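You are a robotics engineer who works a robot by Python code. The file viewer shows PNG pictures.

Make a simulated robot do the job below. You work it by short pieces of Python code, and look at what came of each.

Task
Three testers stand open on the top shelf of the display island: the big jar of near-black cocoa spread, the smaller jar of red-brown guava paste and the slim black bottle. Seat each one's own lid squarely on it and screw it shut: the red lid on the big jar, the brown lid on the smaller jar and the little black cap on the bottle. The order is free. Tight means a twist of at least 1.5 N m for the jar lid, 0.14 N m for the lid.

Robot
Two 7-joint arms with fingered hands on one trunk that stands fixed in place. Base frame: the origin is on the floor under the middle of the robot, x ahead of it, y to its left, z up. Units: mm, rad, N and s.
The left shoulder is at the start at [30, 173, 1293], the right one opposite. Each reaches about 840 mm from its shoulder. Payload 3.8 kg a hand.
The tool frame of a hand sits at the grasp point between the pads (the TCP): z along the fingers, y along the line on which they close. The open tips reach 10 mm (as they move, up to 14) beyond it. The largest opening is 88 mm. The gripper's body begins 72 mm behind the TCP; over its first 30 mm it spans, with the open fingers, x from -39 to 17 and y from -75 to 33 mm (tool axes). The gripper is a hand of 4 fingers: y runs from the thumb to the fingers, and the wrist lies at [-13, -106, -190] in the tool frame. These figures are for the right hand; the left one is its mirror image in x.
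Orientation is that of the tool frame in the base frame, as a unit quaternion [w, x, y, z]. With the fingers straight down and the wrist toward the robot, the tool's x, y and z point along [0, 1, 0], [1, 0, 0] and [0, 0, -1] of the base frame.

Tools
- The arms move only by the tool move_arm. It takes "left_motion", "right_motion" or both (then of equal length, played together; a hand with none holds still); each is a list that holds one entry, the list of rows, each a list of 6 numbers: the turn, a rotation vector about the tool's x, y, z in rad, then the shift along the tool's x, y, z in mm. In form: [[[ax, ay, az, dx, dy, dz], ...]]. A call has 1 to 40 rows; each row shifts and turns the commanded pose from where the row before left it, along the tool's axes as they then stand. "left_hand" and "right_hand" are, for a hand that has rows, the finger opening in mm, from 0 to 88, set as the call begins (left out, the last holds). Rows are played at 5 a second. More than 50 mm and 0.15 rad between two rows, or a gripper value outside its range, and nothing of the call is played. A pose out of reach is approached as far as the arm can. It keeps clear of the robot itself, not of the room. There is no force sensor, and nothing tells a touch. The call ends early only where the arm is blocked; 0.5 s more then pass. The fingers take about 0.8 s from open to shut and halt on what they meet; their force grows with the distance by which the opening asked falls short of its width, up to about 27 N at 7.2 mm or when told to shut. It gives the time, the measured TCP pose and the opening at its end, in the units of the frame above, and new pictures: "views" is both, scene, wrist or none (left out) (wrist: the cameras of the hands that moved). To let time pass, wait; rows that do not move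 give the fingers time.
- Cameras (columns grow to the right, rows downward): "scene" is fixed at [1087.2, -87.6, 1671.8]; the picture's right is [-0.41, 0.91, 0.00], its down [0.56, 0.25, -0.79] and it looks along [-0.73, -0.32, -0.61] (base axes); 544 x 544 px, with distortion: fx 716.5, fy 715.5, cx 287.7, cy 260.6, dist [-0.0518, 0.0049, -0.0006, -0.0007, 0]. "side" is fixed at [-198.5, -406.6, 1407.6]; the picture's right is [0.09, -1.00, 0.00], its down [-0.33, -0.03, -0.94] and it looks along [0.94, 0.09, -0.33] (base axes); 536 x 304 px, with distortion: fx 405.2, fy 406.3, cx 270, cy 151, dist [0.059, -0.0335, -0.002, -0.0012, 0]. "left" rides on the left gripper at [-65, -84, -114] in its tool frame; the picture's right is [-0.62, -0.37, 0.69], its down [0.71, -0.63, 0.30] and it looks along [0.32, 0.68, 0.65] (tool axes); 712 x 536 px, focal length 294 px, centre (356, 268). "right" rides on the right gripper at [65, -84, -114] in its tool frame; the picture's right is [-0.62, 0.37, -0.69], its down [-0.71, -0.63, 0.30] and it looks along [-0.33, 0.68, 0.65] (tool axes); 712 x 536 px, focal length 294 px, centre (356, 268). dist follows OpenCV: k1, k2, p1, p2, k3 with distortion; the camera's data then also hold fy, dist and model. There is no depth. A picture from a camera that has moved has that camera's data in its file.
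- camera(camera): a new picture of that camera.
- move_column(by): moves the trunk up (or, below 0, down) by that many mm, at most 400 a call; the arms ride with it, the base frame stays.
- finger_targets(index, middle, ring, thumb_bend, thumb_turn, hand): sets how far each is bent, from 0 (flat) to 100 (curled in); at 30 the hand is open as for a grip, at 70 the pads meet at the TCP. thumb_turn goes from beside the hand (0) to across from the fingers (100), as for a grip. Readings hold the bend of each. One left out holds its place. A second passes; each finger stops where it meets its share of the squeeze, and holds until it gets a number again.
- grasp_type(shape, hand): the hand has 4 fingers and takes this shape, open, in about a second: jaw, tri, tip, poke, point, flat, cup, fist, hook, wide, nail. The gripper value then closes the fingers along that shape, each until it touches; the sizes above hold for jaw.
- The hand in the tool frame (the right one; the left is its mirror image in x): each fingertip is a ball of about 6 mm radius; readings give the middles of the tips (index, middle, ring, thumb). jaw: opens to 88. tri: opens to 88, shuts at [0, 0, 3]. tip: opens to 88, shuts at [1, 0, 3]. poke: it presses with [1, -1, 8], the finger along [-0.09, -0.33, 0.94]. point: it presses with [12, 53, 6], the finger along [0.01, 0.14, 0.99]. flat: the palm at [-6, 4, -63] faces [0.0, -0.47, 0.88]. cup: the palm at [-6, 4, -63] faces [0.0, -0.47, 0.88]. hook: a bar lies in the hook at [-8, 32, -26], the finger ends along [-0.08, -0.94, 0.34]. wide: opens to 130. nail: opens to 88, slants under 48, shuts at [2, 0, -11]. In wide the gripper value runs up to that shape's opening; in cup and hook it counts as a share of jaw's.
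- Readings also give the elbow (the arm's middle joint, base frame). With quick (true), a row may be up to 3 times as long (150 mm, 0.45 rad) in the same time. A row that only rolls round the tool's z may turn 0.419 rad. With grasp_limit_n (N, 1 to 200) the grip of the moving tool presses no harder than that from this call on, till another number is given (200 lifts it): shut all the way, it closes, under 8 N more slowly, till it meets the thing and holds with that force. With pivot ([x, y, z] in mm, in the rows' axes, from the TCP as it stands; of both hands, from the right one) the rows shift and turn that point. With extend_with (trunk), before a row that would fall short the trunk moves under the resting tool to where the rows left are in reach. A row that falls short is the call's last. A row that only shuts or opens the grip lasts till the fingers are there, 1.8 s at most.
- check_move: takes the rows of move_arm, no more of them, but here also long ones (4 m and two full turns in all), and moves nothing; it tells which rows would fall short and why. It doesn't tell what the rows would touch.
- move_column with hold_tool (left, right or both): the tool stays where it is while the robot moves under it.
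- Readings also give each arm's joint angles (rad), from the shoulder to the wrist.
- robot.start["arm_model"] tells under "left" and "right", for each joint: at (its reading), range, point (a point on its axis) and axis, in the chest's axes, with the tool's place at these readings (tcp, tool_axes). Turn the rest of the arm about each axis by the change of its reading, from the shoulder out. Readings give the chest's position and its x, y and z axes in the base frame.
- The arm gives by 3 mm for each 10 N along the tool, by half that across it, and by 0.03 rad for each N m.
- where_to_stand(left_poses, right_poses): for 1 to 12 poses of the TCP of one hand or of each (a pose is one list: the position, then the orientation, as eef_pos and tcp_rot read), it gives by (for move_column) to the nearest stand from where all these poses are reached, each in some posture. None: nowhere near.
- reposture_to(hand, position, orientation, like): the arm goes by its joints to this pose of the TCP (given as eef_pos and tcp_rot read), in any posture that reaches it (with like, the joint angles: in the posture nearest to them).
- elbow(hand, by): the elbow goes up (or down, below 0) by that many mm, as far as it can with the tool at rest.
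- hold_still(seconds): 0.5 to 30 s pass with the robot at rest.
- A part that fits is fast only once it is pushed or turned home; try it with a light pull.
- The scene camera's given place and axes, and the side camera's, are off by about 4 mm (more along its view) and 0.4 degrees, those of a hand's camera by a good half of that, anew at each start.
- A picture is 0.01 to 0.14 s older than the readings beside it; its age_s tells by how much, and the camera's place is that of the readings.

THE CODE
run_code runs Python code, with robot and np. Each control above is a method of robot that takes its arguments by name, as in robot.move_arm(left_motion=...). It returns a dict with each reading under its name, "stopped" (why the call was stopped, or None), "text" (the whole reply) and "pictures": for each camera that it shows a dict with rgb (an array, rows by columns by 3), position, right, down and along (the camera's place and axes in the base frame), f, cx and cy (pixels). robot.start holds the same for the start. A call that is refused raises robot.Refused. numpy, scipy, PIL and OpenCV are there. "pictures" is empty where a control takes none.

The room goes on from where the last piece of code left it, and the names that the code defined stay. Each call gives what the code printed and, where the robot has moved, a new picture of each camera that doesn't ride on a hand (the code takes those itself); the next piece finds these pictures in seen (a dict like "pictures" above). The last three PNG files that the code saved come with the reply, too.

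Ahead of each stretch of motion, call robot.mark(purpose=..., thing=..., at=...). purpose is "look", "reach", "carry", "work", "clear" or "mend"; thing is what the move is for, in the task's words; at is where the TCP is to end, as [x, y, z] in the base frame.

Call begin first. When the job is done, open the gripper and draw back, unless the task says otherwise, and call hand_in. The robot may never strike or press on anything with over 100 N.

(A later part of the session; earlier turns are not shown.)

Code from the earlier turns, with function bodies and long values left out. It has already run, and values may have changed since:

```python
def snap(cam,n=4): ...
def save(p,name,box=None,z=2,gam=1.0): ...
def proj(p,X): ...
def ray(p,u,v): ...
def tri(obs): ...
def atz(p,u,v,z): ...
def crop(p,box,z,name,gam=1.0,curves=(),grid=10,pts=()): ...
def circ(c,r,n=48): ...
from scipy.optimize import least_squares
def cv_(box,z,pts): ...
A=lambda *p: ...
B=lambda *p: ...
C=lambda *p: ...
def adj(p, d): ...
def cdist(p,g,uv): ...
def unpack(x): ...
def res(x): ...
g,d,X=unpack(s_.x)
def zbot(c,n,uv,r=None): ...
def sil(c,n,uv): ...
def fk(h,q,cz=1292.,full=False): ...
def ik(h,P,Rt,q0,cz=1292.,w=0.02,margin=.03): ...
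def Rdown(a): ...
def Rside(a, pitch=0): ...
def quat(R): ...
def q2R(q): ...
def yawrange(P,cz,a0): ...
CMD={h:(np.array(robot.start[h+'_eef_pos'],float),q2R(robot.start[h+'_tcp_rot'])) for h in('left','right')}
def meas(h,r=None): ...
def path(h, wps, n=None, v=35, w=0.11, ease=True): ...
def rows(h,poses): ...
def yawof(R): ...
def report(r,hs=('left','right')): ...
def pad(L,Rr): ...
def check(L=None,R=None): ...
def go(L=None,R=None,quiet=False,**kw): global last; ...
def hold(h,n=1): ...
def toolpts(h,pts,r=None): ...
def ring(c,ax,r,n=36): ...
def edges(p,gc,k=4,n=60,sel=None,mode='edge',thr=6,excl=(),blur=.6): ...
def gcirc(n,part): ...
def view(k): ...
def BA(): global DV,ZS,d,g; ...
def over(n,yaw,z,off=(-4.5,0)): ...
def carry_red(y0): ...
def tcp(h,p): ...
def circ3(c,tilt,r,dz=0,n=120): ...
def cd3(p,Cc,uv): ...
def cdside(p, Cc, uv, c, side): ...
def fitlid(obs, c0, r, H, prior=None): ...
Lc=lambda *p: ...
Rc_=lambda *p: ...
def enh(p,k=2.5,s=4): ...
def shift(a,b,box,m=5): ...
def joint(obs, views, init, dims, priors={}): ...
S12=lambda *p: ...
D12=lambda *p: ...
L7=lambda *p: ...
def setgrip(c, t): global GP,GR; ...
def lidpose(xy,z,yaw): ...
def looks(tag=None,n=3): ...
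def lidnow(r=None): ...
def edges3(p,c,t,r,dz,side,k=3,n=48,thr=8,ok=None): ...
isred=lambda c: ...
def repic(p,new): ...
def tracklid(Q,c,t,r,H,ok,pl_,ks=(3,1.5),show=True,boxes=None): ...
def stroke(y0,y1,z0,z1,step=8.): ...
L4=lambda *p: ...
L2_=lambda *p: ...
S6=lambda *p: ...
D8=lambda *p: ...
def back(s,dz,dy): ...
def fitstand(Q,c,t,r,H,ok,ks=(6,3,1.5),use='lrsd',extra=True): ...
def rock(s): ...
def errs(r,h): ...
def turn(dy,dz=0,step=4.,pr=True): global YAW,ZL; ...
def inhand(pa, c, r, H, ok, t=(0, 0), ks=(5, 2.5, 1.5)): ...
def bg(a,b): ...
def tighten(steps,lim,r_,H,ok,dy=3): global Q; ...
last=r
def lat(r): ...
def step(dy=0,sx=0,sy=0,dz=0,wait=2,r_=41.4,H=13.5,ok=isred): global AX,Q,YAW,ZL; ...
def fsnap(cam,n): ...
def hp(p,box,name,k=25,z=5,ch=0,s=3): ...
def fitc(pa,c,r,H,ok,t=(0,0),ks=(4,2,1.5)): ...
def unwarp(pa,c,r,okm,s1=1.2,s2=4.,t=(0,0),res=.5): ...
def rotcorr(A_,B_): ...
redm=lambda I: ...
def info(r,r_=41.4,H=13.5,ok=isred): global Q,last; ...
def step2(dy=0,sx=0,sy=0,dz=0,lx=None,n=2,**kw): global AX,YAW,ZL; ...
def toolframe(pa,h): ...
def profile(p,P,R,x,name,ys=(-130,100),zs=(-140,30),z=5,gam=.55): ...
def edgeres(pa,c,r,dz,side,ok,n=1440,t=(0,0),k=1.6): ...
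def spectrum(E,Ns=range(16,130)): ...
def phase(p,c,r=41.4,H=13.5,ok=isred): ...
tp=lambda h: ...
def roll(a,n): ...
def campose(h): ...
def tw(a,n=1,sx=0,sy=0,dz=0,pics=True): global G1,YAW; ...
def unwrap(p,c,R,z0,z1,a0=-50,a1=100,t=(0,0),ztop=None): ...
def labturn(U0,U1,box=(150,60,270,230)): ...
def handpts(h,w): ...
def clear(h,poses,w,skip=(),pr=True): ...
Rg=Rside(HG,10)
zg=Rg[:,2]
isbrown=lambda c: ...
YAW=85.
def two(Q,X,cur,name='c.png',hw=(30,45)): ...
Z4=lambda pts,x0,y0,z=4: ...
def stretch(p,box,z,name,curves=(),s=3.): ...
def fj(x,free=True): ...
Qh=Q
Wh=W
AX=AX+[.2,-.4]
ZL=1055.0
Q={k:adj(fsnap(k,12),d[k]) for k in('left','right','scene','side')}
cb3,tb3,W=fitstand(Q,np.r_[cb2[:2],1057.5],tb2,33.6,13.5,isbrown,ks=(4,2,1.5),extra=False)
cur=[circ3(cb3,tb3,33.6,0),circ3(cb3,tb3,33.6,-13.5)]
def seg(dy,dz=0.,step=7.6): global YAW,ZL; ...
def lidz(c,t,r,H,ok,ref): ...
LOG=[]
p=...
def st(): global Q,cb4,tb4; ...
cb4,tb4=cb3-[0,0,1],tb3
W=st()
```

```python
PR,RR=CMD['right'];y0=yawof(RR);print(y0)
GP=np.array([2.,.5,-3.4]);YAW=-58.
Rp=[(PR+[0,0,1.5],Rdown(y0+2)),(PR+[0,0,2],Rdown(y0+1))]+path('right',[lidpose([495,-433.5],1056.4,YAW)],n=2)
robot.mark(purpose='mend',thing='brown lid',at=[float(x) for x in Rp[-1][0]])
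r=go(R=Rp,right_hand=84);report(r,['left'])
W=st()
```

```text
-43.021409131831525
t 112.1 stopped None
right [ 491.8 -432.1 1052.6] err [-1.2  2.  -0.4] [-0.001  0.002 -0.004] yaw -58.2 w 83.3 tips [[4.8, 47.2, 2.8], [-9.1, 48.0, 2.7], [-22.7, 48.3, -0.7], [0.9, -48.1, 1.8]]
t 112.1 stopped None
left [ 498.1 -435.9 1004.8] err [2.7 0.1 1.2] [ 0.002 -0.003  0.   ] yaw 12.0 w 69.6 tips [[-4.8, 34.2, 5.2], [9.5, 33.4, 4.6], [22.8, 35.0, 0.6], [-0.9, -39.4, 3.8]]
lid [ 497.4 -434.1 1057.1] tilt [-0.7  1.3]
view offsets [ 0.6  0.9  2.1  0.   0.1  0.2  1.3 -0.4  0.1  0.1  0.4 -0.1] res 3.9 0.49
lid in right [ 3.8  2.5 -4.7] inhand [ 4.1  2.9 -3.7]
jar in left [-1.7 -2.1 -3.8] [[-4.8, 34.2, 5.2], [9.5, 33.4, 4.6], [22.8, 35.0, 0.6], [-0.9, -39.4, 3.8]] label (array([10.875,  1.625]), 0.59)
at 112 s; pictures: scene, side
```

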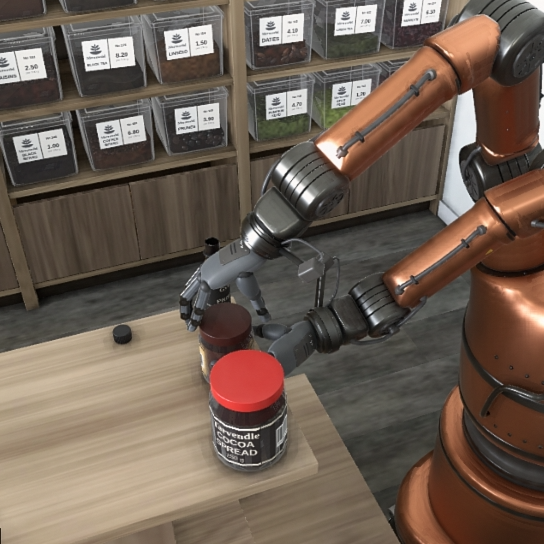

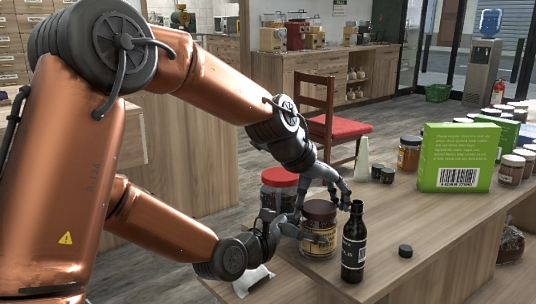

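```python
Pg2=np.r_[495.3,-435.2,1007.5]+14*zg-[3,.3,.6];print(Pg2,CMD['left'][0])
robot.mark(purpose='mend',thing='guava jar',at=[float(x) for x in Pg2])
r=go(hold('left',1)+path('left',[(Pg2,Rg)],n=2),left_hand=84)
W=st()
```

```text
[ 495.167 -448.986 1004.469] [ 495.402 -436.018 1003.611]
t 113.8 stopped None
left [ 497.2 -447.9 1006.9] err [2.  1.1 2.4] [-0.     0.001  0.003] yaw 12.2 w 78.9 tips [[-5.1, 48.3, 1.7], [8.7, 47.9, 3.1], [23.6, 48.0, -0.2], [0.4, -47.8, 2.0]]
lid [ 496.4 -435.2 1056.5] tilt [-0.5  0.3]
view offsets [ 1.2  0.7  2.9 -0.   0.2  0.2  1.9 -0.  -0.7  0.1  0.5  0. ] res 2.9 0.44
lid in right [ 2.4  3.7 -3.3] inhand [ 2.4  3.4 -3.6]
jar in left [  1.1   0.4 -15.1] [[-5.1, 48.3, 1.7], [8.7, 47.9, 3.1], [23.6, 48.0, -0.2], [0.4, -47.8, 2.0]] label (array([-14.  ,  -0.25]), 0.6)
at 114 s; pictures: scene, side
```

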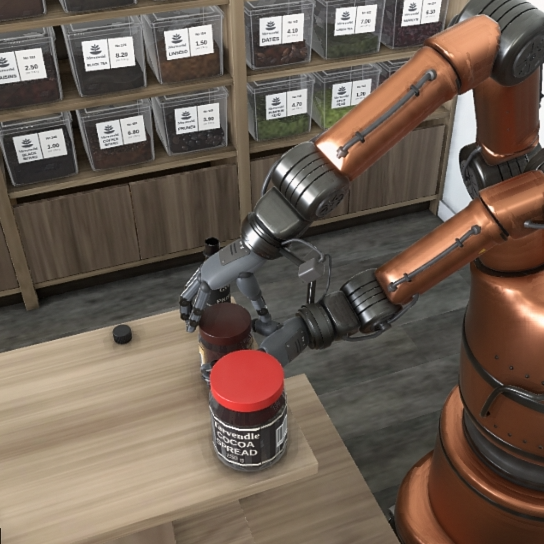

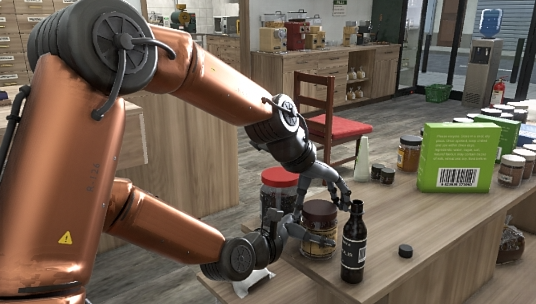

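```python
PR,RR=CMD['right']
r=go(hold('left',6),[(PR+RR@np.array([.3,1.5,0]),RR)]+[(PR+RR@np.array([.5,3,0]),RR)]*5,left_hand=30)
print(r['left_bend'],campose('left'))
W=st()
crop(W['r'],(170,210,430,450),4,'b.png',gam=.6,grid=20,curves=[circ3(cb4,tb4,33.6,0),circ3(cb4,tb4,33.6,-13.5)])
crop(W['l'],(230,140,530,460),3,'a.png',gam=.6,grid=20,curves=[circ3(cb4,tb4,33.6,0),circ3(cb4,tb4,33.6,-13.5)])
```

```text
t 116.0 stopped None
left [ 497.  -447.7 1006.7] err [1.8 1.3 2.2] [-0.001  0.001  0.001] yaw 12.0 w 59.1 tips [[-4.2, 38.2, 3.1], [9.5, 37.2, 2.7], [22.9, 37.0, -0.5], [-0.9, -35.7, 3.1]]
right [ 496.  -434.8 1052.8] err [ 0.9  1.6 -0.2] [-0.001  0.004 -0.001] yaw -58.1 w 82.4 tips [[4.1, 47.8, 2.7], [-9.1, 48.0, 2.7], [-22.7, 48.3, -0.7], [0.9, -48.1, 1.8]]
[40.0, 42.0, 42.0, 48.0, 99.0] (array([1.6, 2.5, 0.5]), array([-0.   , -0.   ,  0.003]))
lid [ 495.1 -434.8 1056.5] tilt [-0.1  0.6]
view offsets [ 1.3  0.8  2.2  0.2  0.4  0.1  0.6 -0.4 -0.1  0.2  0.1  0.1] res 2.7 0.47
lid in right [ 1.  -0.9 -3.4] inhand [ 0.9 -1.  -3.2]
jar in left [  1.6   0.2 -15.1] [[-4.2, 38.2, 3.1], [9.5, 37.2, 2.7], [22.9, 37.0, -0.5], [-0.9, -35.7, 3.1]] label (array([-14.   ,   0.875]), 0.57)
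at 116 s; pictures: scene, side, b.png, a.png
```

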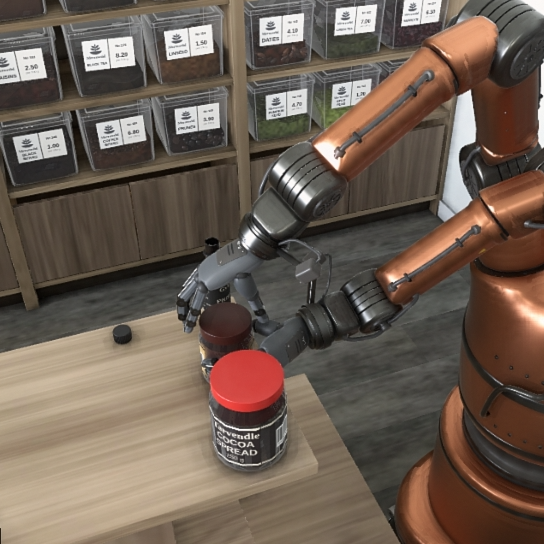

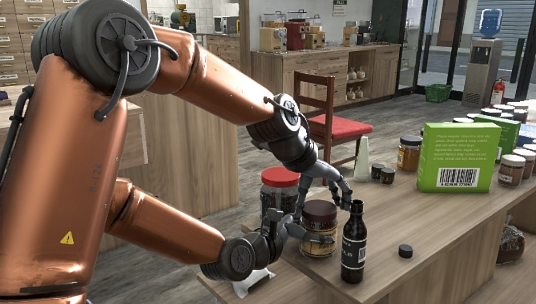

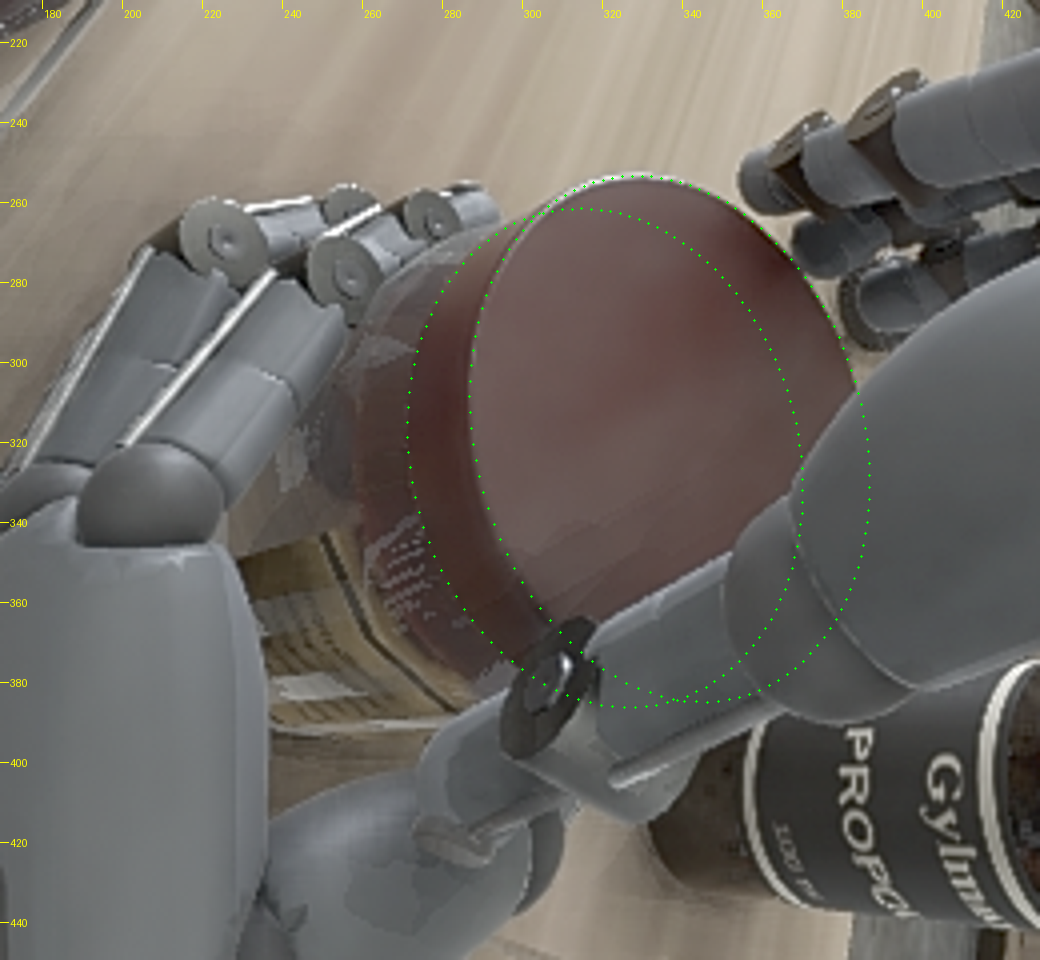

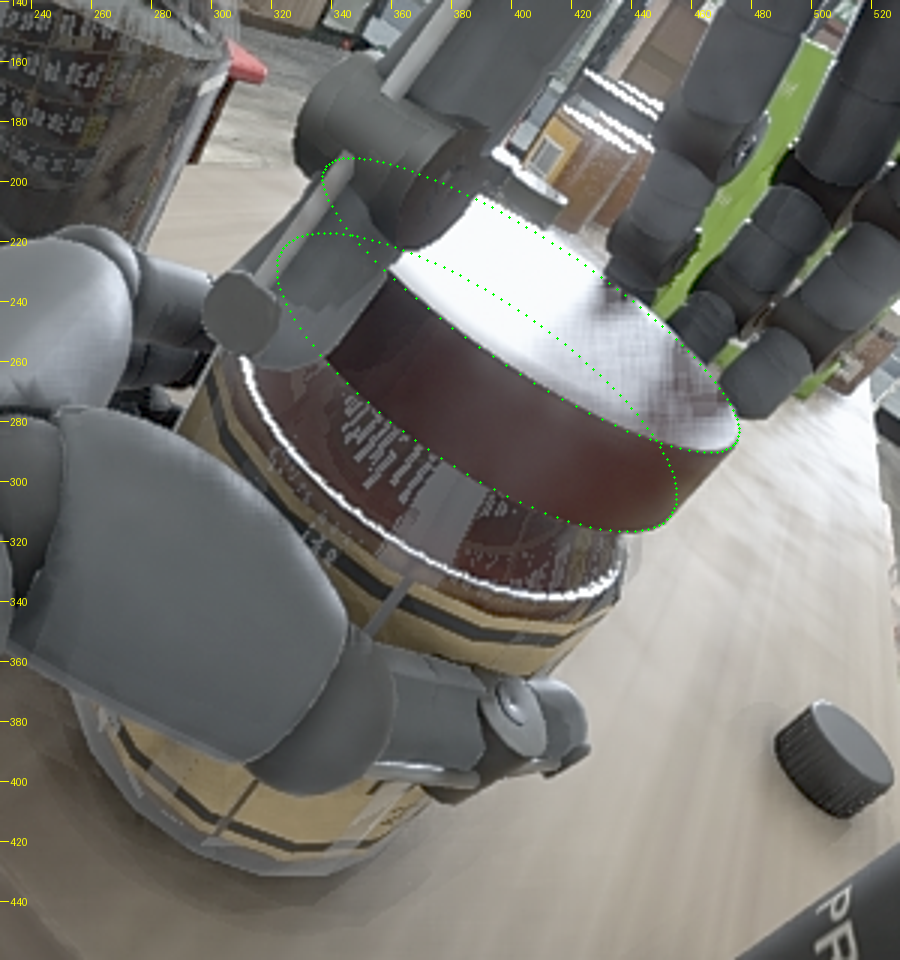

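```python
PR,RR=CMD['right']
Pn=(PR+RR@np.array([-1.3,-.5,0])+[0,0,-.5],RR)
robot.mark(purpose='reach',thing='brown lid',at=[float(x) for x in Pn[0]])
r=go(R=[Pn]*8,right_hand=53);print(r['right_bend'],campose('right'));report(r,['left'])
W=st()
crop(W['r'],(170,210,430,450),4,'b.png',gam=.6,grid=20)
crop(W['l'],(230,140,530,460),3,'a.png',gam=.6,grid=20)
```

```text
t 117.7 stopped None
right [ 494.7 -433.4 1052.7] err [1.  3.3 0.2] [ 0.001  0.004 -0.001] yaw -58.1 w 69.0 tips [[5.1, 38.6, 5.4], [-9.6, 38.9, 4.3], [-23.0, 36.1, -0.3], [0.3, -35.2, 3.3]]
[39.0, 40.0, 43.0, 43.0, 99.0] (array([ 0.2,  2.3, -0.8]), array([-0.   ,  0.004, -0.003]))
t 117.7 stopped None
left [ 497.1 -447.9 1007. ] err [1.9 1.1 2.5] [-0.    -0.001  0.001] yaw 12.0 w 59.0 tips [[-4.2, 38.2, 3.1], [9.2, 37.9, 2.8], [22.9, 37.0, -0.5], [-0.1, -36.1, 3.0]]
lid [ 495.2 -435.  1056.7] tilt [0.2 0.2]
view offsets [ 1.   0.8  1.9  0.2  0.4  0.1  0.9 -0.3 -0.5  0.2  0.3  0. ] res 3.1 0.54
lid in right [ 0.9  0.8 -3.6] inhand [ 0.8  1.1 -3.1]
jar in left [  1.7   0.1 -14.4] [[-4.2, 38.2, 3.1], [9.2, 37.9, 2.8], [22.9, 37.0, -0.5], [-0.1, -36.1, 3.0]] label (array([-14.   ,   0.875]), 0.6)
at 118 s; pictures: scene, side, b.png, a.png
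```

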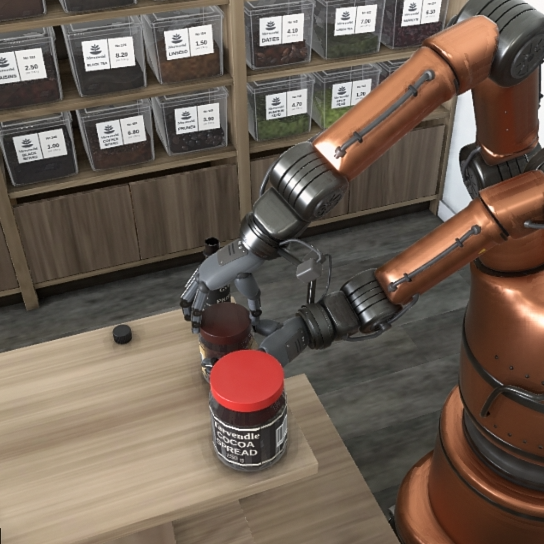

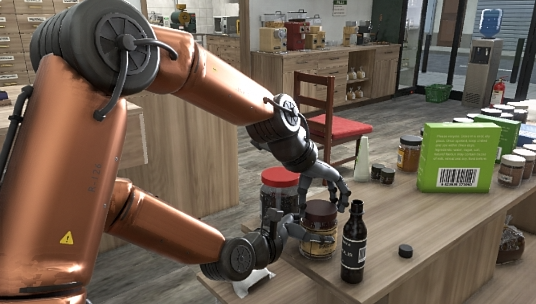

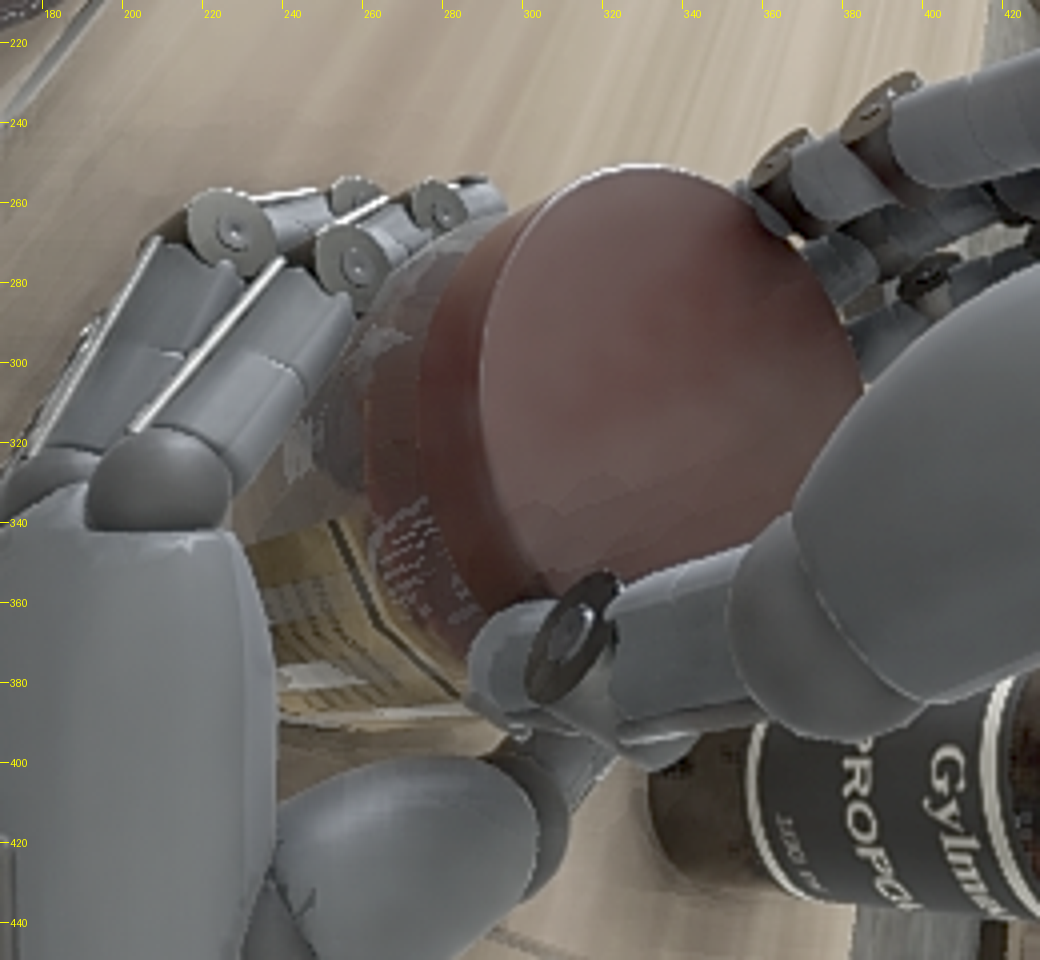

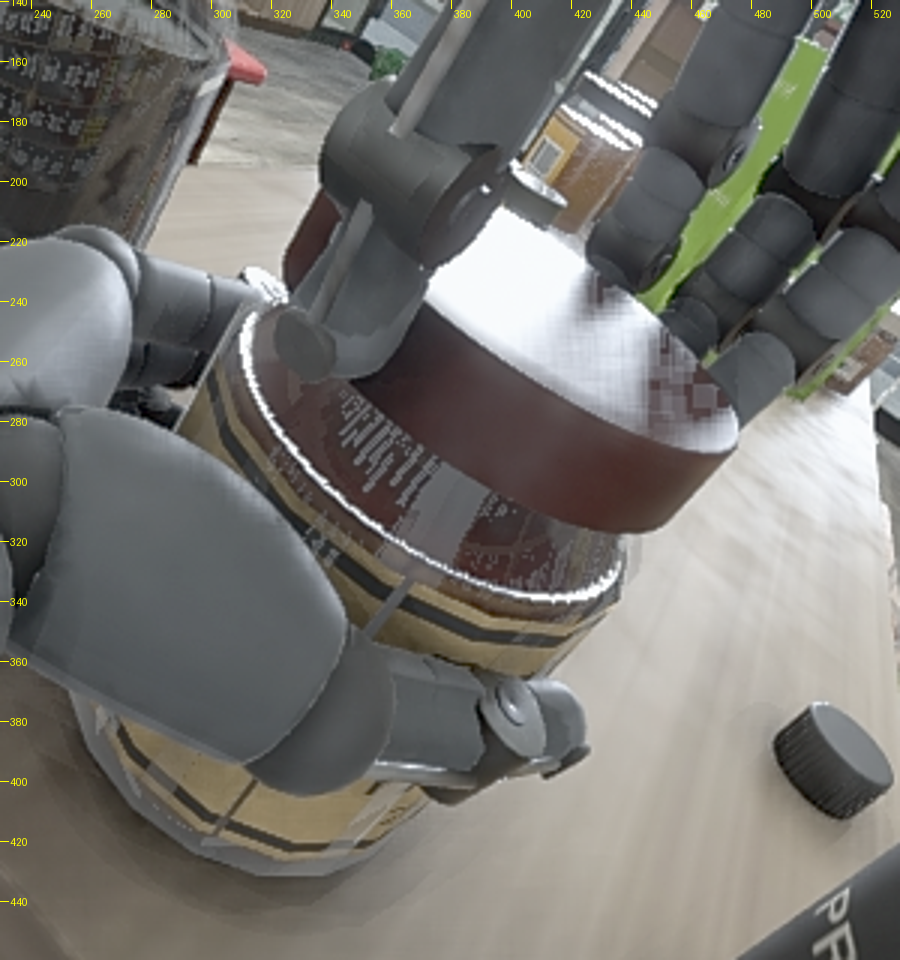

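```python
robot.mark(purpose='work',thing='brown lid',at=[float(x) for x in CMD['right'][0]])
r=go(R=hold('right',4)+roll(.33,2),right_hand=38);YAW-=np.degrees(.33)
print(r['right_bend'],'left',[x.round(3) for x in errs(last,'left')],r['left_bend'])
W=st()
```

```text
t 119.4 stopped None
right [ 494.4 -433.8 1052.5] err [0.7 2.9 0. ] [0.002 0.    0.016] yaw -76.0 w 68.6 tips [[8.2, 38.4, 4.9], [-6.8, 39.4, 3.3], [-23.3, 33.7, 0.0], [-8.0, -34.8, 2.9]]
[39.0, 40.0, 45.0, 43.0, 100.0] left [array([1.433, 0.386, 2.531]), array([ 0.001, -0.001, -0.012])] [41.0, 42.0, 42.0, 48.0, 99.0]
lid [ 494.2 -435.7 1057. ] tilt [ 0.5 -0.4]
view offsets [ 0.8  1.6  3.   0.1  0.3  0.1  0.1 -0.9 -0.2  0.1  0.1 -0.1] res 3.0 0.48
lid in right [ 0.8  0.8 -4.3] inhand [ 0.4  1.6 -3.3]
jar in left [  1.5  -1.3 -15.9] [[-4.2, 38.2, 3.1], [9.6, 36.9, 4.7], [22.9, 37.0, -0.5], [-0.7, -37.0, 3.1]] label (array([-14.  ,   2.25]), 0.63)
at 119 s; pictures: scene, side
```

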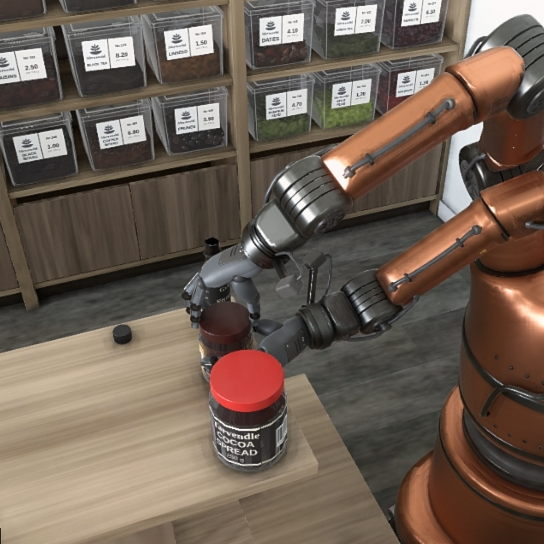

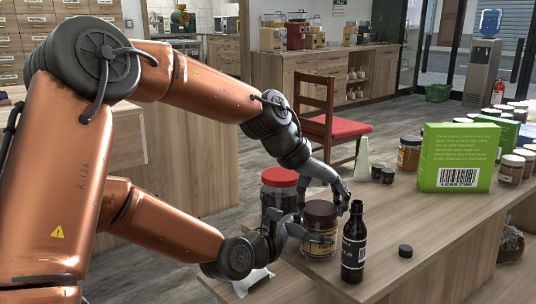

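```python
Qp=Q
def lab(a,b): return shift(a['left'],b['left'],(360,340,410,362),m=12),shift(a['left'],b['left'],(275,385,330,425),m=12)
tw(.145,1,pics=False);W=st();print(lab(Qp,Q))
```

```text
t 120.4 stopped None
right [ 492.5 -434.3 1052.1] err [-1.2  2.4 -0.4] [0.006 0.002 0.031] yaw -83.5 w 67.3 tips [[7.2, 38.9, 5.1], [-9.4, 37.5, 2.6], [-23.1, 36.6, 0.7], [-5.8, -33.9, 2.7]]
[39.0, 42.0, 43.0, 43.0, 100.0] left [array([1.833, 0.986, 1.531]), array([-0.002,  0.004, -0.024])] [[-4.2, 38.2, 3.1], [9.6, 36.9, 4.7], [22.9, 37.0, -0.5], [0.1, -35.5, 2.2]]
cam (array([-0.4,  1.1, -1.4]), array([0.005, 0.003, 0.031])) (array([3.5, 2.3, 1.1]), array([-0.001,  0.005, -0.023]))
lid [ 497.  -435.1 1056.8] tilt [0.2 0. ]
view offsets [ 0.9  1.2  3.  -0.1  0.2  0.2  1.1  0.2 -0.8 -0.   0.5 -0.1] res 3.0 0.49
lid in right [ 4.6  0.2 -4. ] inhand [ 4.4  0.8 -3.3]
jar in left [  0.9  -0.7 -15.4] [[-4.2, 38.2, 3.1], [9.6, 36.9, 4.7], [22.9, 37.0, -0.5], [0.1, -35.5, 2.2]] label (array([-14.  ,   0.75]), 0.65)
((array([-1.125, -1.75 ]), 0.94), (array([-1.5 , -1.25]), 0.93))
at 120 s; pictures: scene, side
```

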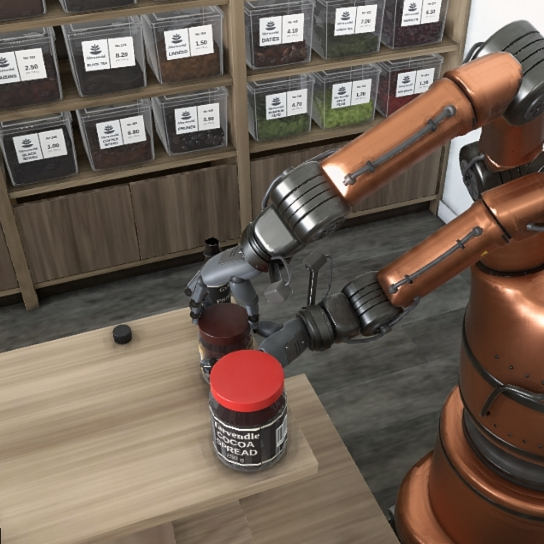

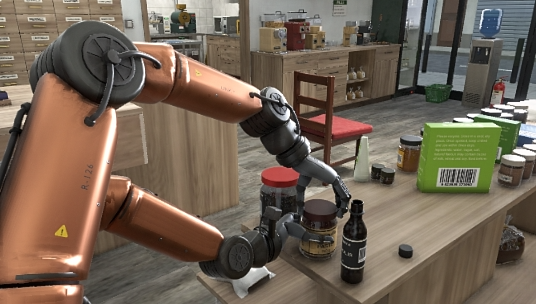

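```python
Qp=Q
tw(.11,1,sx=3,pics=False);W=st();print(lab(Qp,Q))
```

```text
t 121.1 stopped None
right [ 494.3 -433.1 1052.2] err [-2.4  3.3 -0.3] [0.006 0.006 0.034] yaw -89.5 w 67.8 tips [[5.2, 38.9, 4.7], [-9.6, 37.9, 3.0], [-22.9, 34.9, -0.3], [-4.7, -34.9, 2.1]]
[39.0, 41.0, 44.0, 43.0, 100.0] left [array([2.133, 1.086, 1.531]), array([-0.002,  0.004, -0.028])] [[-5.1, 39.1, 4.4], [9.6, 36.9, 4.7], [22.9, 37.0, -0.5], [0.3, -36.4, 1.7]]
cam (array([-4.2,  1.7, -1.7]), array([0.005, 0.007, 0.033])) (array([3.7, 1.8, 2.2]), array([ 0.001,  0.006, -0.026]))
lid [ 497.5 -434.9 1056.7] tilt [ 0.6 -0.1]
view offsets [ 0.4  1.9  3.7 -0.1  0.   0.3  0.2 -0.9 -0.8  0.3  0.3 -0. ] res 3.7 0.44
lid in right [ 4.  -0.1 -4.7] inhand [ 3.7  1.1 -3.3]
jar in left [  0.7  -0.6 -16.1] [[-5.1, 39.1, 4.4], [9.6, 36.9, 4.7], [22.9, 37.0, -0.5], [0.3, -36.4, 1.7]] label (array([-14. ,   0.5]), 0.63)
((array([-1.375, -0.75 ]), 0.97), (array([-1.375, -1.   ]), 0.95))
at 121 s; pictures: scene, side
```

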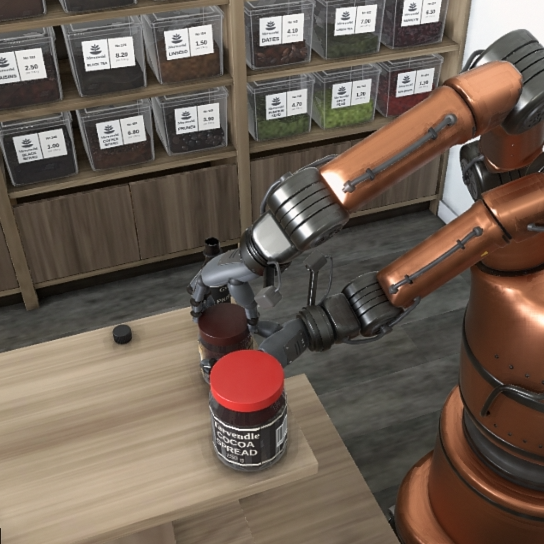

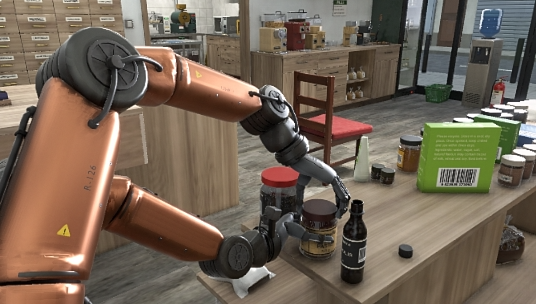

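```python
Qp=Q;QS=[Q]
tw(.145,1,sx=5,pics=False);W=st();print(lab(Qp,Q));QS.append(Q)
```

```text
t 121.8 stopped None
right [ 501.3 -435.4 1051.9] err [-0.4  1.2 -0.6] [0.006 0.005 0.029] yaw -98.1 w 68.3 tips [[3.9, 38.6, 4.8], [-11.0, 38.4, 3.6], [-22.9, 34.9, -0.3], [3.2, -35.6, 3.4]]
[40.0, 40.0, 44.0, 44.0, 97.0] left [array([1.433, 0.986, 1.231]), array([-0.002,  0.004, -0.028])] [[-5.4, 40.4, 4.7], [9.6, 36.9, 4.7], [24.1, 37.2, -0.2], [-0.7, -36.4, 1.2]]
cam (array([-1.8,  1.7, -0.8]), array([0.003, 0.006, 0.028])) (array([3.8, 1.2, 0.5]), array([-0.001,  0.005, -0.028]))
lid [ 497.4 -434.9 1057.1] tilt [-0.6  0.9]
view offsets [ 0.9  0.9  1.3 -0.1  0.2  0.   1.2  0.2 -0.9 -0.1  0.5 -0.1] res 2.4 0.52
lid in right [-1.6  0.6 -3.5] inhand [-1.2 -0.1 -4.2]
jar in left [  1.6   0.8 -15.2] [[-5.4, 40.4, 4.7], [9.6, 36.9, 4.7], [24.1, 37.2, -0.2], [-0.7, -36.4, 1.2]] label (array([-14.  ,  -0.75]), 0.55)
((array([ 0.875, -1.25 ]), 0.95), (array([1.25, 0.25]), 0.96))
at 122 s; pictures: scene, side
```

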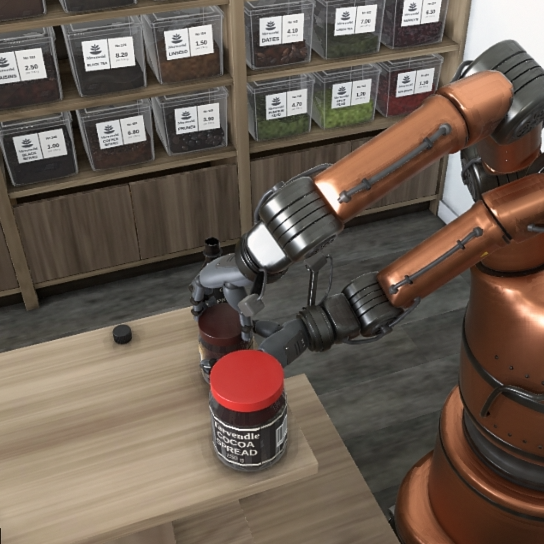

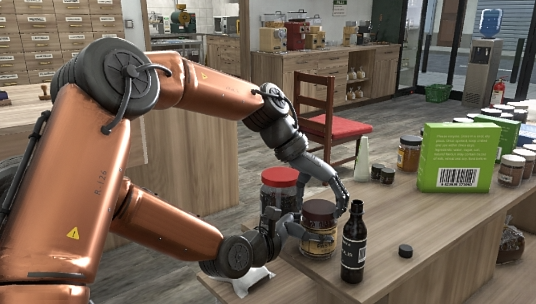

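```python
robot.mark(purpose='mend',thing='brown lid',at=[float(x) for x in CMD['right'][0]])
r=robot.grasp_type(shape='tri',hand='right');last=r;report(r);print(r['right_bend'],r['right_shape'],r["right joints allow a turn about the tool's z of"])
W=st()
crop(W['r'],(170,210,430,450),4,'b.png',gam=.6,grid=20,curves=[circ3(cb4,tb4,33.6,0)])
```

```text
t 122.7 stopped None
left [ 496.7 -446.8 1006.2] err [1.5 2.2 1.7] [-0.    -0.001 -0.003] yaw 11.8 w 55.3 tips [[-5.0, 39.5, 2.9], [8.6, 36.6, 3.6], [24.1, 37.2, -0.2], [-1.9, -35.7, 1.0]]
right [ 500.7 -433.6 1052.9] err [-1.   3.   0.4] [0.004 0.002 0.005] yaw -99.5 w 81.1 tips [[5.8, 45.4, 2.2], [-7.7, 49.0, 2.7], [-22.4, -6.3, -41.4], [1.8, -50.0, 1.2]]
Traceback (most recent call last):
  File "code96", line 2, in <module>
    r=robot.grasp_type(shape='tri',hand='right');last=r;report(r);print(r['right_bend'],r['right_shape'],r["right joints allow a turn about the tool's z of"])
                                                                                                         ~^^^^^^^^^^^^^^^^^^^^^^^^^^^^^^^^^^^^^^^^^^^^^^^^^^^
KeyError: "right joints allow a turn about the tool's z of"
at 123 s; pictures: scene, side
```

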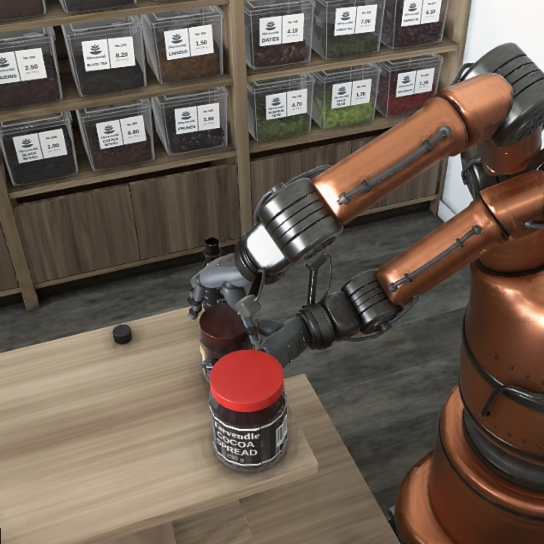

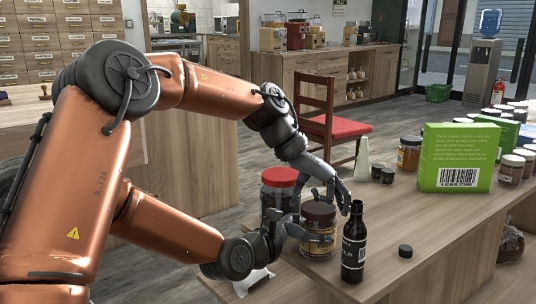

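```python
print(r['right_bend'],r['right_shape'],r['text'])
W=st();print(lab(QS[-1],Q))
crop(W['r'],(170,210,430,450),4,'b.png',gam=.6,grid=20,curves=[circ3(cb4,tb4,33.6,0)])
crop(W['l'],(230,100,530,460),3,'a.png',gam=.6,grid=20,curves=[circ3(cb4,tb4,33.6,0),circ3(cb4,tb4,33.6,-13.5)])
```

```text
[32.0, 30.0, 91.0, 35.0, 97.0] tri time: 122.7
left_eef_pos: [496.7, -446.8, 1006.2]
left_tcp_rot: [0.499, 0.483, 0.594, -0.405]
left_grip_width: 55.3
left_shape: wide
left_bend: [39.0, 42.0, 42.0, 52.0, 98.0]
left_fingertips: [[-5.0, 39.5, 2.9], [8.6, 36.6, 3.6], [24.1, 37.2, -0.2], [-1.9, -35.7, 1.0]]
left_joint angles: [-0.946, 1.438, -0.089, 1.112, 0.417, -0.627, 1.03]
left_elbow: [221.0, -69.0, 1190.5]
right_eef_pos: [500.7, -433.6, 1052.9]
right_tcp_rot: [-0.002, 0.997, -0.083, -0.001]
right_grip_width: 81.1
right_shape: tri
right_bend: [32.0, 30.0, 91.0, 35.0, 97.0]
right_fingertips: [[5.8, 45.4, 2.2], [-7.7, 49.0, 2.7], [-22.4, -6.3, -41.4], [1.8, -50.0, 1.2]]
right_joint angles: [-0.476, 0.836, -1.22, 1.382, -0.18, 1.009, 1.396]
right_elbow: [264.1, -165.2, 1315.9]
trunk travel left (down, up): [-100.0, 490.0]
chest position: [1.2, -0.8, 1091.9]
chest axes: [[1.0, 0.0002, -0.0005], [-0.0002, 1.0, 0.0], [0.0005, 0.0, 1.0]]
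lid [ 495.5 -434.1 1056.4] tilt [-0.4  0.3]
view offsets [ 1.   0.5  2.9 -0.2  0.2 -0.1 -0.  -0.5 -0.5  0.1  0.3 -0.2] res 2.9 0.47
lid in right [-4.   0.1 -2.9] inhand [-3.7  0.  -3.1]
jar in left [  0.9  -0.1 -15.9] [[-5.0, 39.5, 2.9], [8.6, 36.6, 3.6], [24.1, 37.2, -0.2], [-1.9, -35.7, 1.0]] label (array([-14.  ,   0.75]), 0.48)
((array([-0.125,  1.   ]), 0.96), (array([1.   , 0.875]), 0.92))
at 129 s; pictures: b.png, a.png
```

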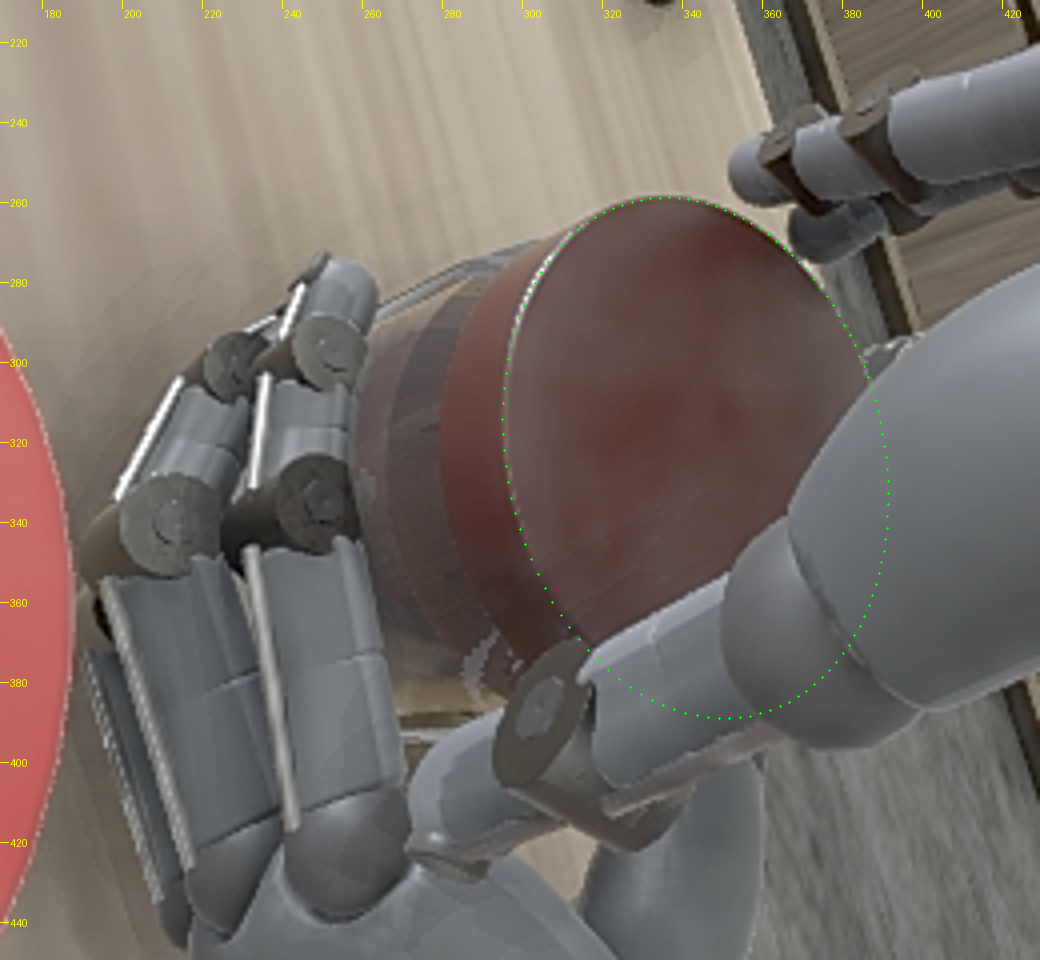

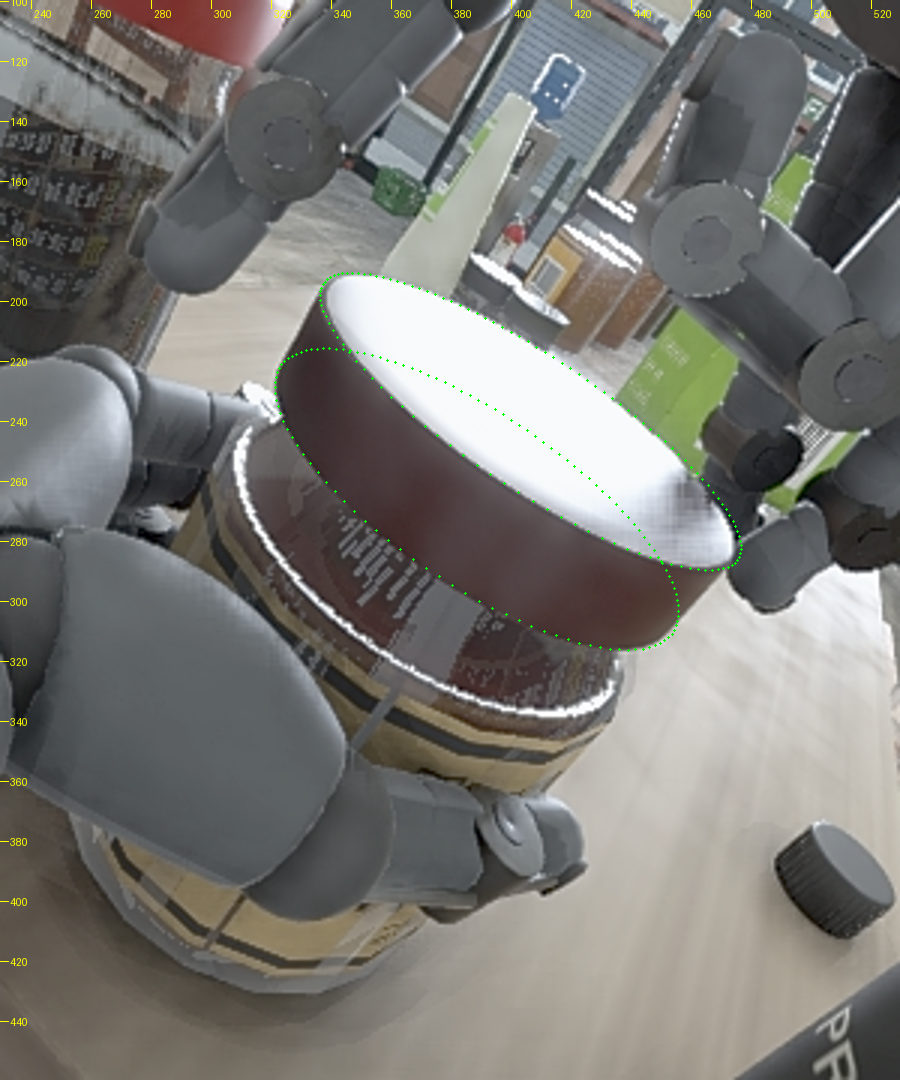

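```python
GP=np.array([2.2,.5,-3.6]);YAW=-58.;AX=np.array([495.4,-434.4]);ZL=1056.4
Rp=path('right',[lidpose(AX,ZL,YAW)],n=6)
robot.mark(purpose='reach',thing='brown lid',at=[float(x) for x in Rp[-1][0]])
r=go(R=Rp,right_hand=80);print(r['right_joint angles'],r['left_bend'])
W=st()
```

```text
t 130.4 stopped None
right [ 492.9 -434.  1054.9] err [-0.4  1.1  2.1] [ 0.001  0.004 -0.004] yaw -58.2 w 79.9 tips [[6.9, 42.9, 4.5], [-6.8, 46.0, 3.0], [-21.3, -5.2, -47.3], [0.0, -46.8, 2.5]]
[-0.536, 0.511, -1.115, 1.71, -0.41, 0.503, 0.894] [41.0, 42.0, 42.0, 51.0, 99.0]
lid [ 495.8 -434.1 1056.5] tilt [-0.5  0.3]
view offsets [ 1.3  0.5  3.4 -0.   0.2  0.1  0.5 -0.1 -0.3  0.   0.3 -0. ] res 3.4 0.52
lid in right [ 3.1  0.4 -2. ] inhand [ 3.2  0.2 -2.2]
jar in left [  1.2  -0.2 -16.8] [[-4.3, 38.3, 3.8], [8.8, 37.1, 2.7], [23.2, 37.9, 0.9], [0.2, -36.6, 1.2]] label (array([-14.  ,   1.25]), 0.44)
at 130 s; pictures: scene, side
```

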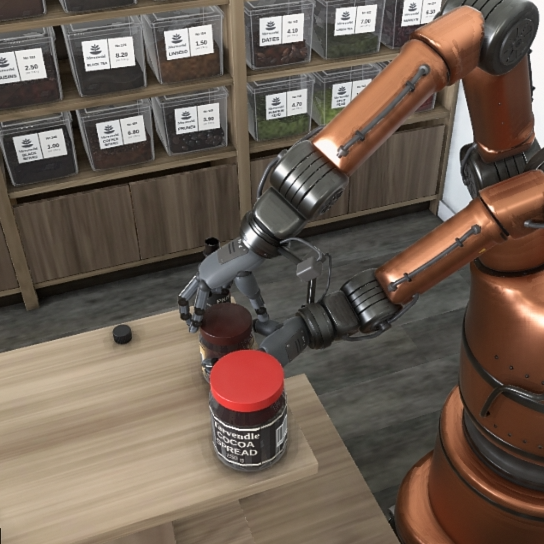

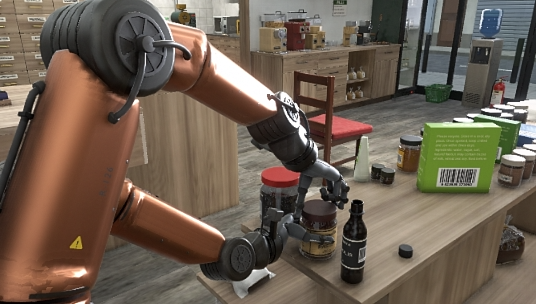

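```python
PR,RR=CMD['right']
Pn=(PR+RR@np.array([2.,0,0])+[0,0,-1.2],RR)
robot.mark(purpose='reach',thing='brown lid',at=[float(x) for x in Pn[0]])
r=go(R=[Pn]*8,right_hand=42);print(r['right_bend'],campose('right'));report(r,['left'])
W=st()
crop(W['r'],(170,210,430,450),4,'b.png',gam=.6,grid=20)
```

```text
t 132.2 stopped None
right [ 495.1 -433.4 1053.5] err [0.1 0.7 1.9] [ 0.002  0.007 -0.004] yaw -58.2 w 62.9 tips [[6.9, 37.7, 5.0], [-7.7, 37.6, 3.5], [-20.3, -5.1, -53.9], [-1.1, -36.0, 2.5]]
[40.0, 41.0, 100.0, 46.0, 100.0] (array([-1. ,  0.9,  0.7]), array([ 0.001,  0.007, -0.006]))
t 132.2 stopped None
left [ 497.2 -447.2 1006.8] err [2.  1.8 2.3] [-0.     0.001 -0.001] yaw 11.9 w 53.9 tips [[-4.4, 38.1, 2.2], [8.8, 37.1, 2.7], [23.2, 35.9, 0.1], [0.2, -36.6, 1.2]]
lid [ 496.3 -433.8 1056.7] tilt [-0.8  0.1]
view offsets [ 1.5  0.9  1.9 -0.   0.2  0.4  0.9 -1.  -0.4  0.3  0.5 -0.1] res 2.2 0.53
lid in right [ 1.5  0.7 -2.7] inhand [ 1.8 -0.4 -3.9]
jar in left [  1.5   0.6 -15.9] [[-4.4, 38.1, 2.2], [8.8, 37.1, 2.7], [23.2, 35.9, 0.1], [0.2, -36.6, 1.2]] label (array([-14.,   1.]), 0.41)
at 132 s; pictures: scene, side, b.png
```

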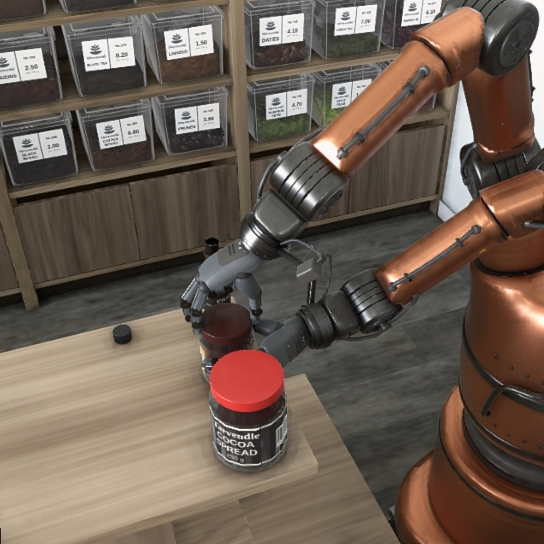

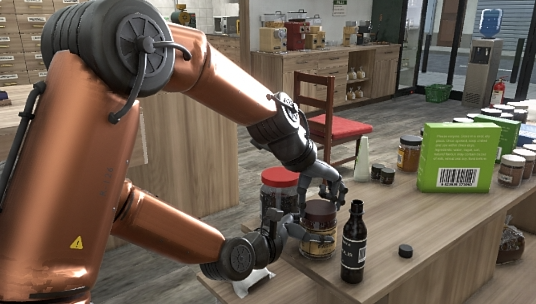

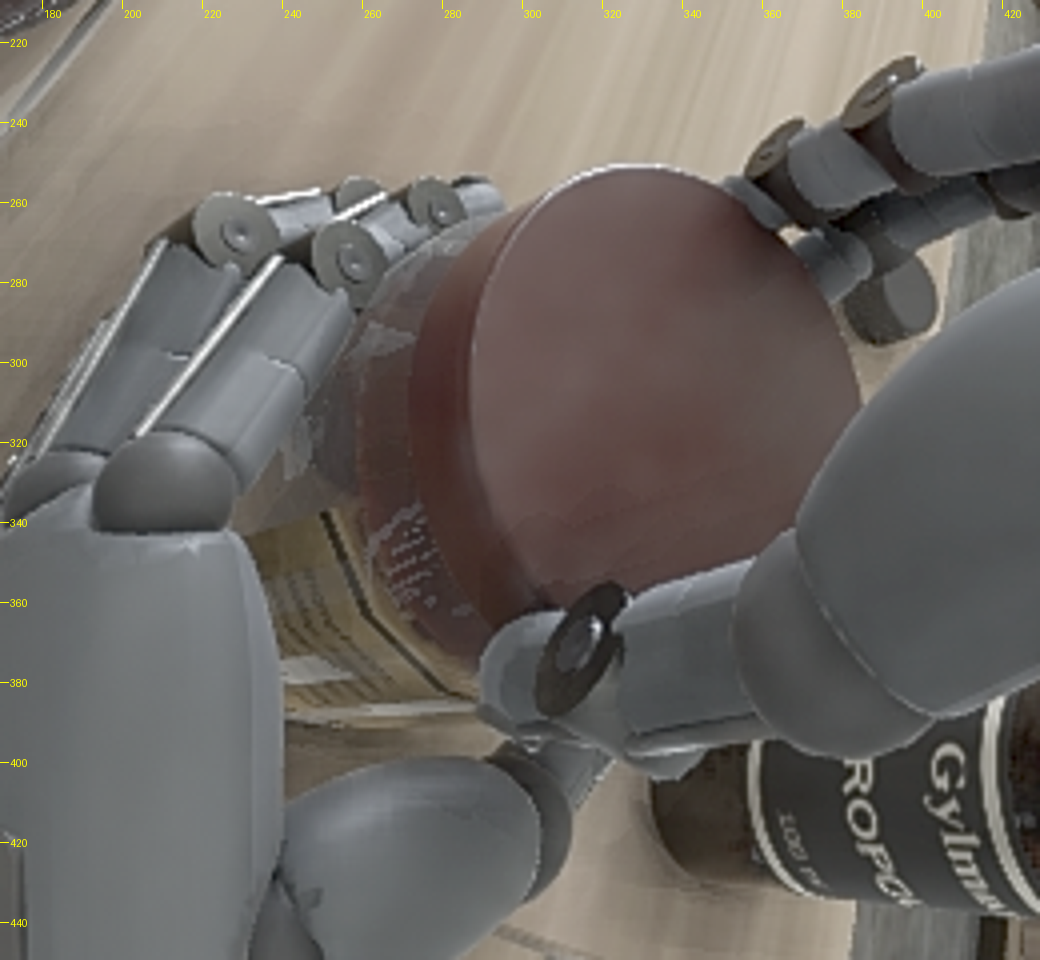

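```python
robot.mark(purpose='work',thing='brown lid',at=[float(x) for x in CMD['right'][0]])
Qp=Q
r=go(R=hold('right',3)+roll(.36,2));YAW-=np.degrees(.36)
print(r['right_bend'],'left',[x.round(3) for x in errs(last,'left')],r['left_bend'])
W=st();print(lab(Qp,Q))
```

```text
t 133.7 stopped None
right [ 497.1 -433.3 1052.6] err [2.1 0.8 1. ] [ 0.    -0.002  0.03 ] yaw -76.9 w 55.1 tips [[9.6, 37.0, 3.5], [-3.9, 38.8, 2.5], [-20.4, -4.3, -55.1], [-11.4, -34.4, 0.7]]
[41.0, 40.0, 100.0, 48.0, 100.0] left [array([ 1.133, -0.514,  1.531]), array([ 0.   ,  0.002, -0.024])] [40.0, 42.0, 42.0, 51.0, 100.0]
lid [ 494.9 -435.3 1056.8] tilt [ 0.2 -0.5]
view offsets [ 0.7  0.7  2.3 -0.1  0.2  0.1  0.3 -1.2 -0.6  0.3  0.3 -0.1] res 2.6 0.47
lid in right [-0.9  0.7 -3.9] inhand [-1.3  1.4 -3.2]
jar in left [  1.5  -0.7 -17.4] [[-4.8, 39.1, 3.4], [9.4, 35.6, 4.5], [24.2, 38.2, 0.2], [0.9, -35.3, 2.2]] label (array([-14.   ,   2.875]), 0.43)
((array([-2.625,  1.125]), 0.9), (array([-2.  , -0.25]), 0.83))
at 134 s; pictures: scene, side
```

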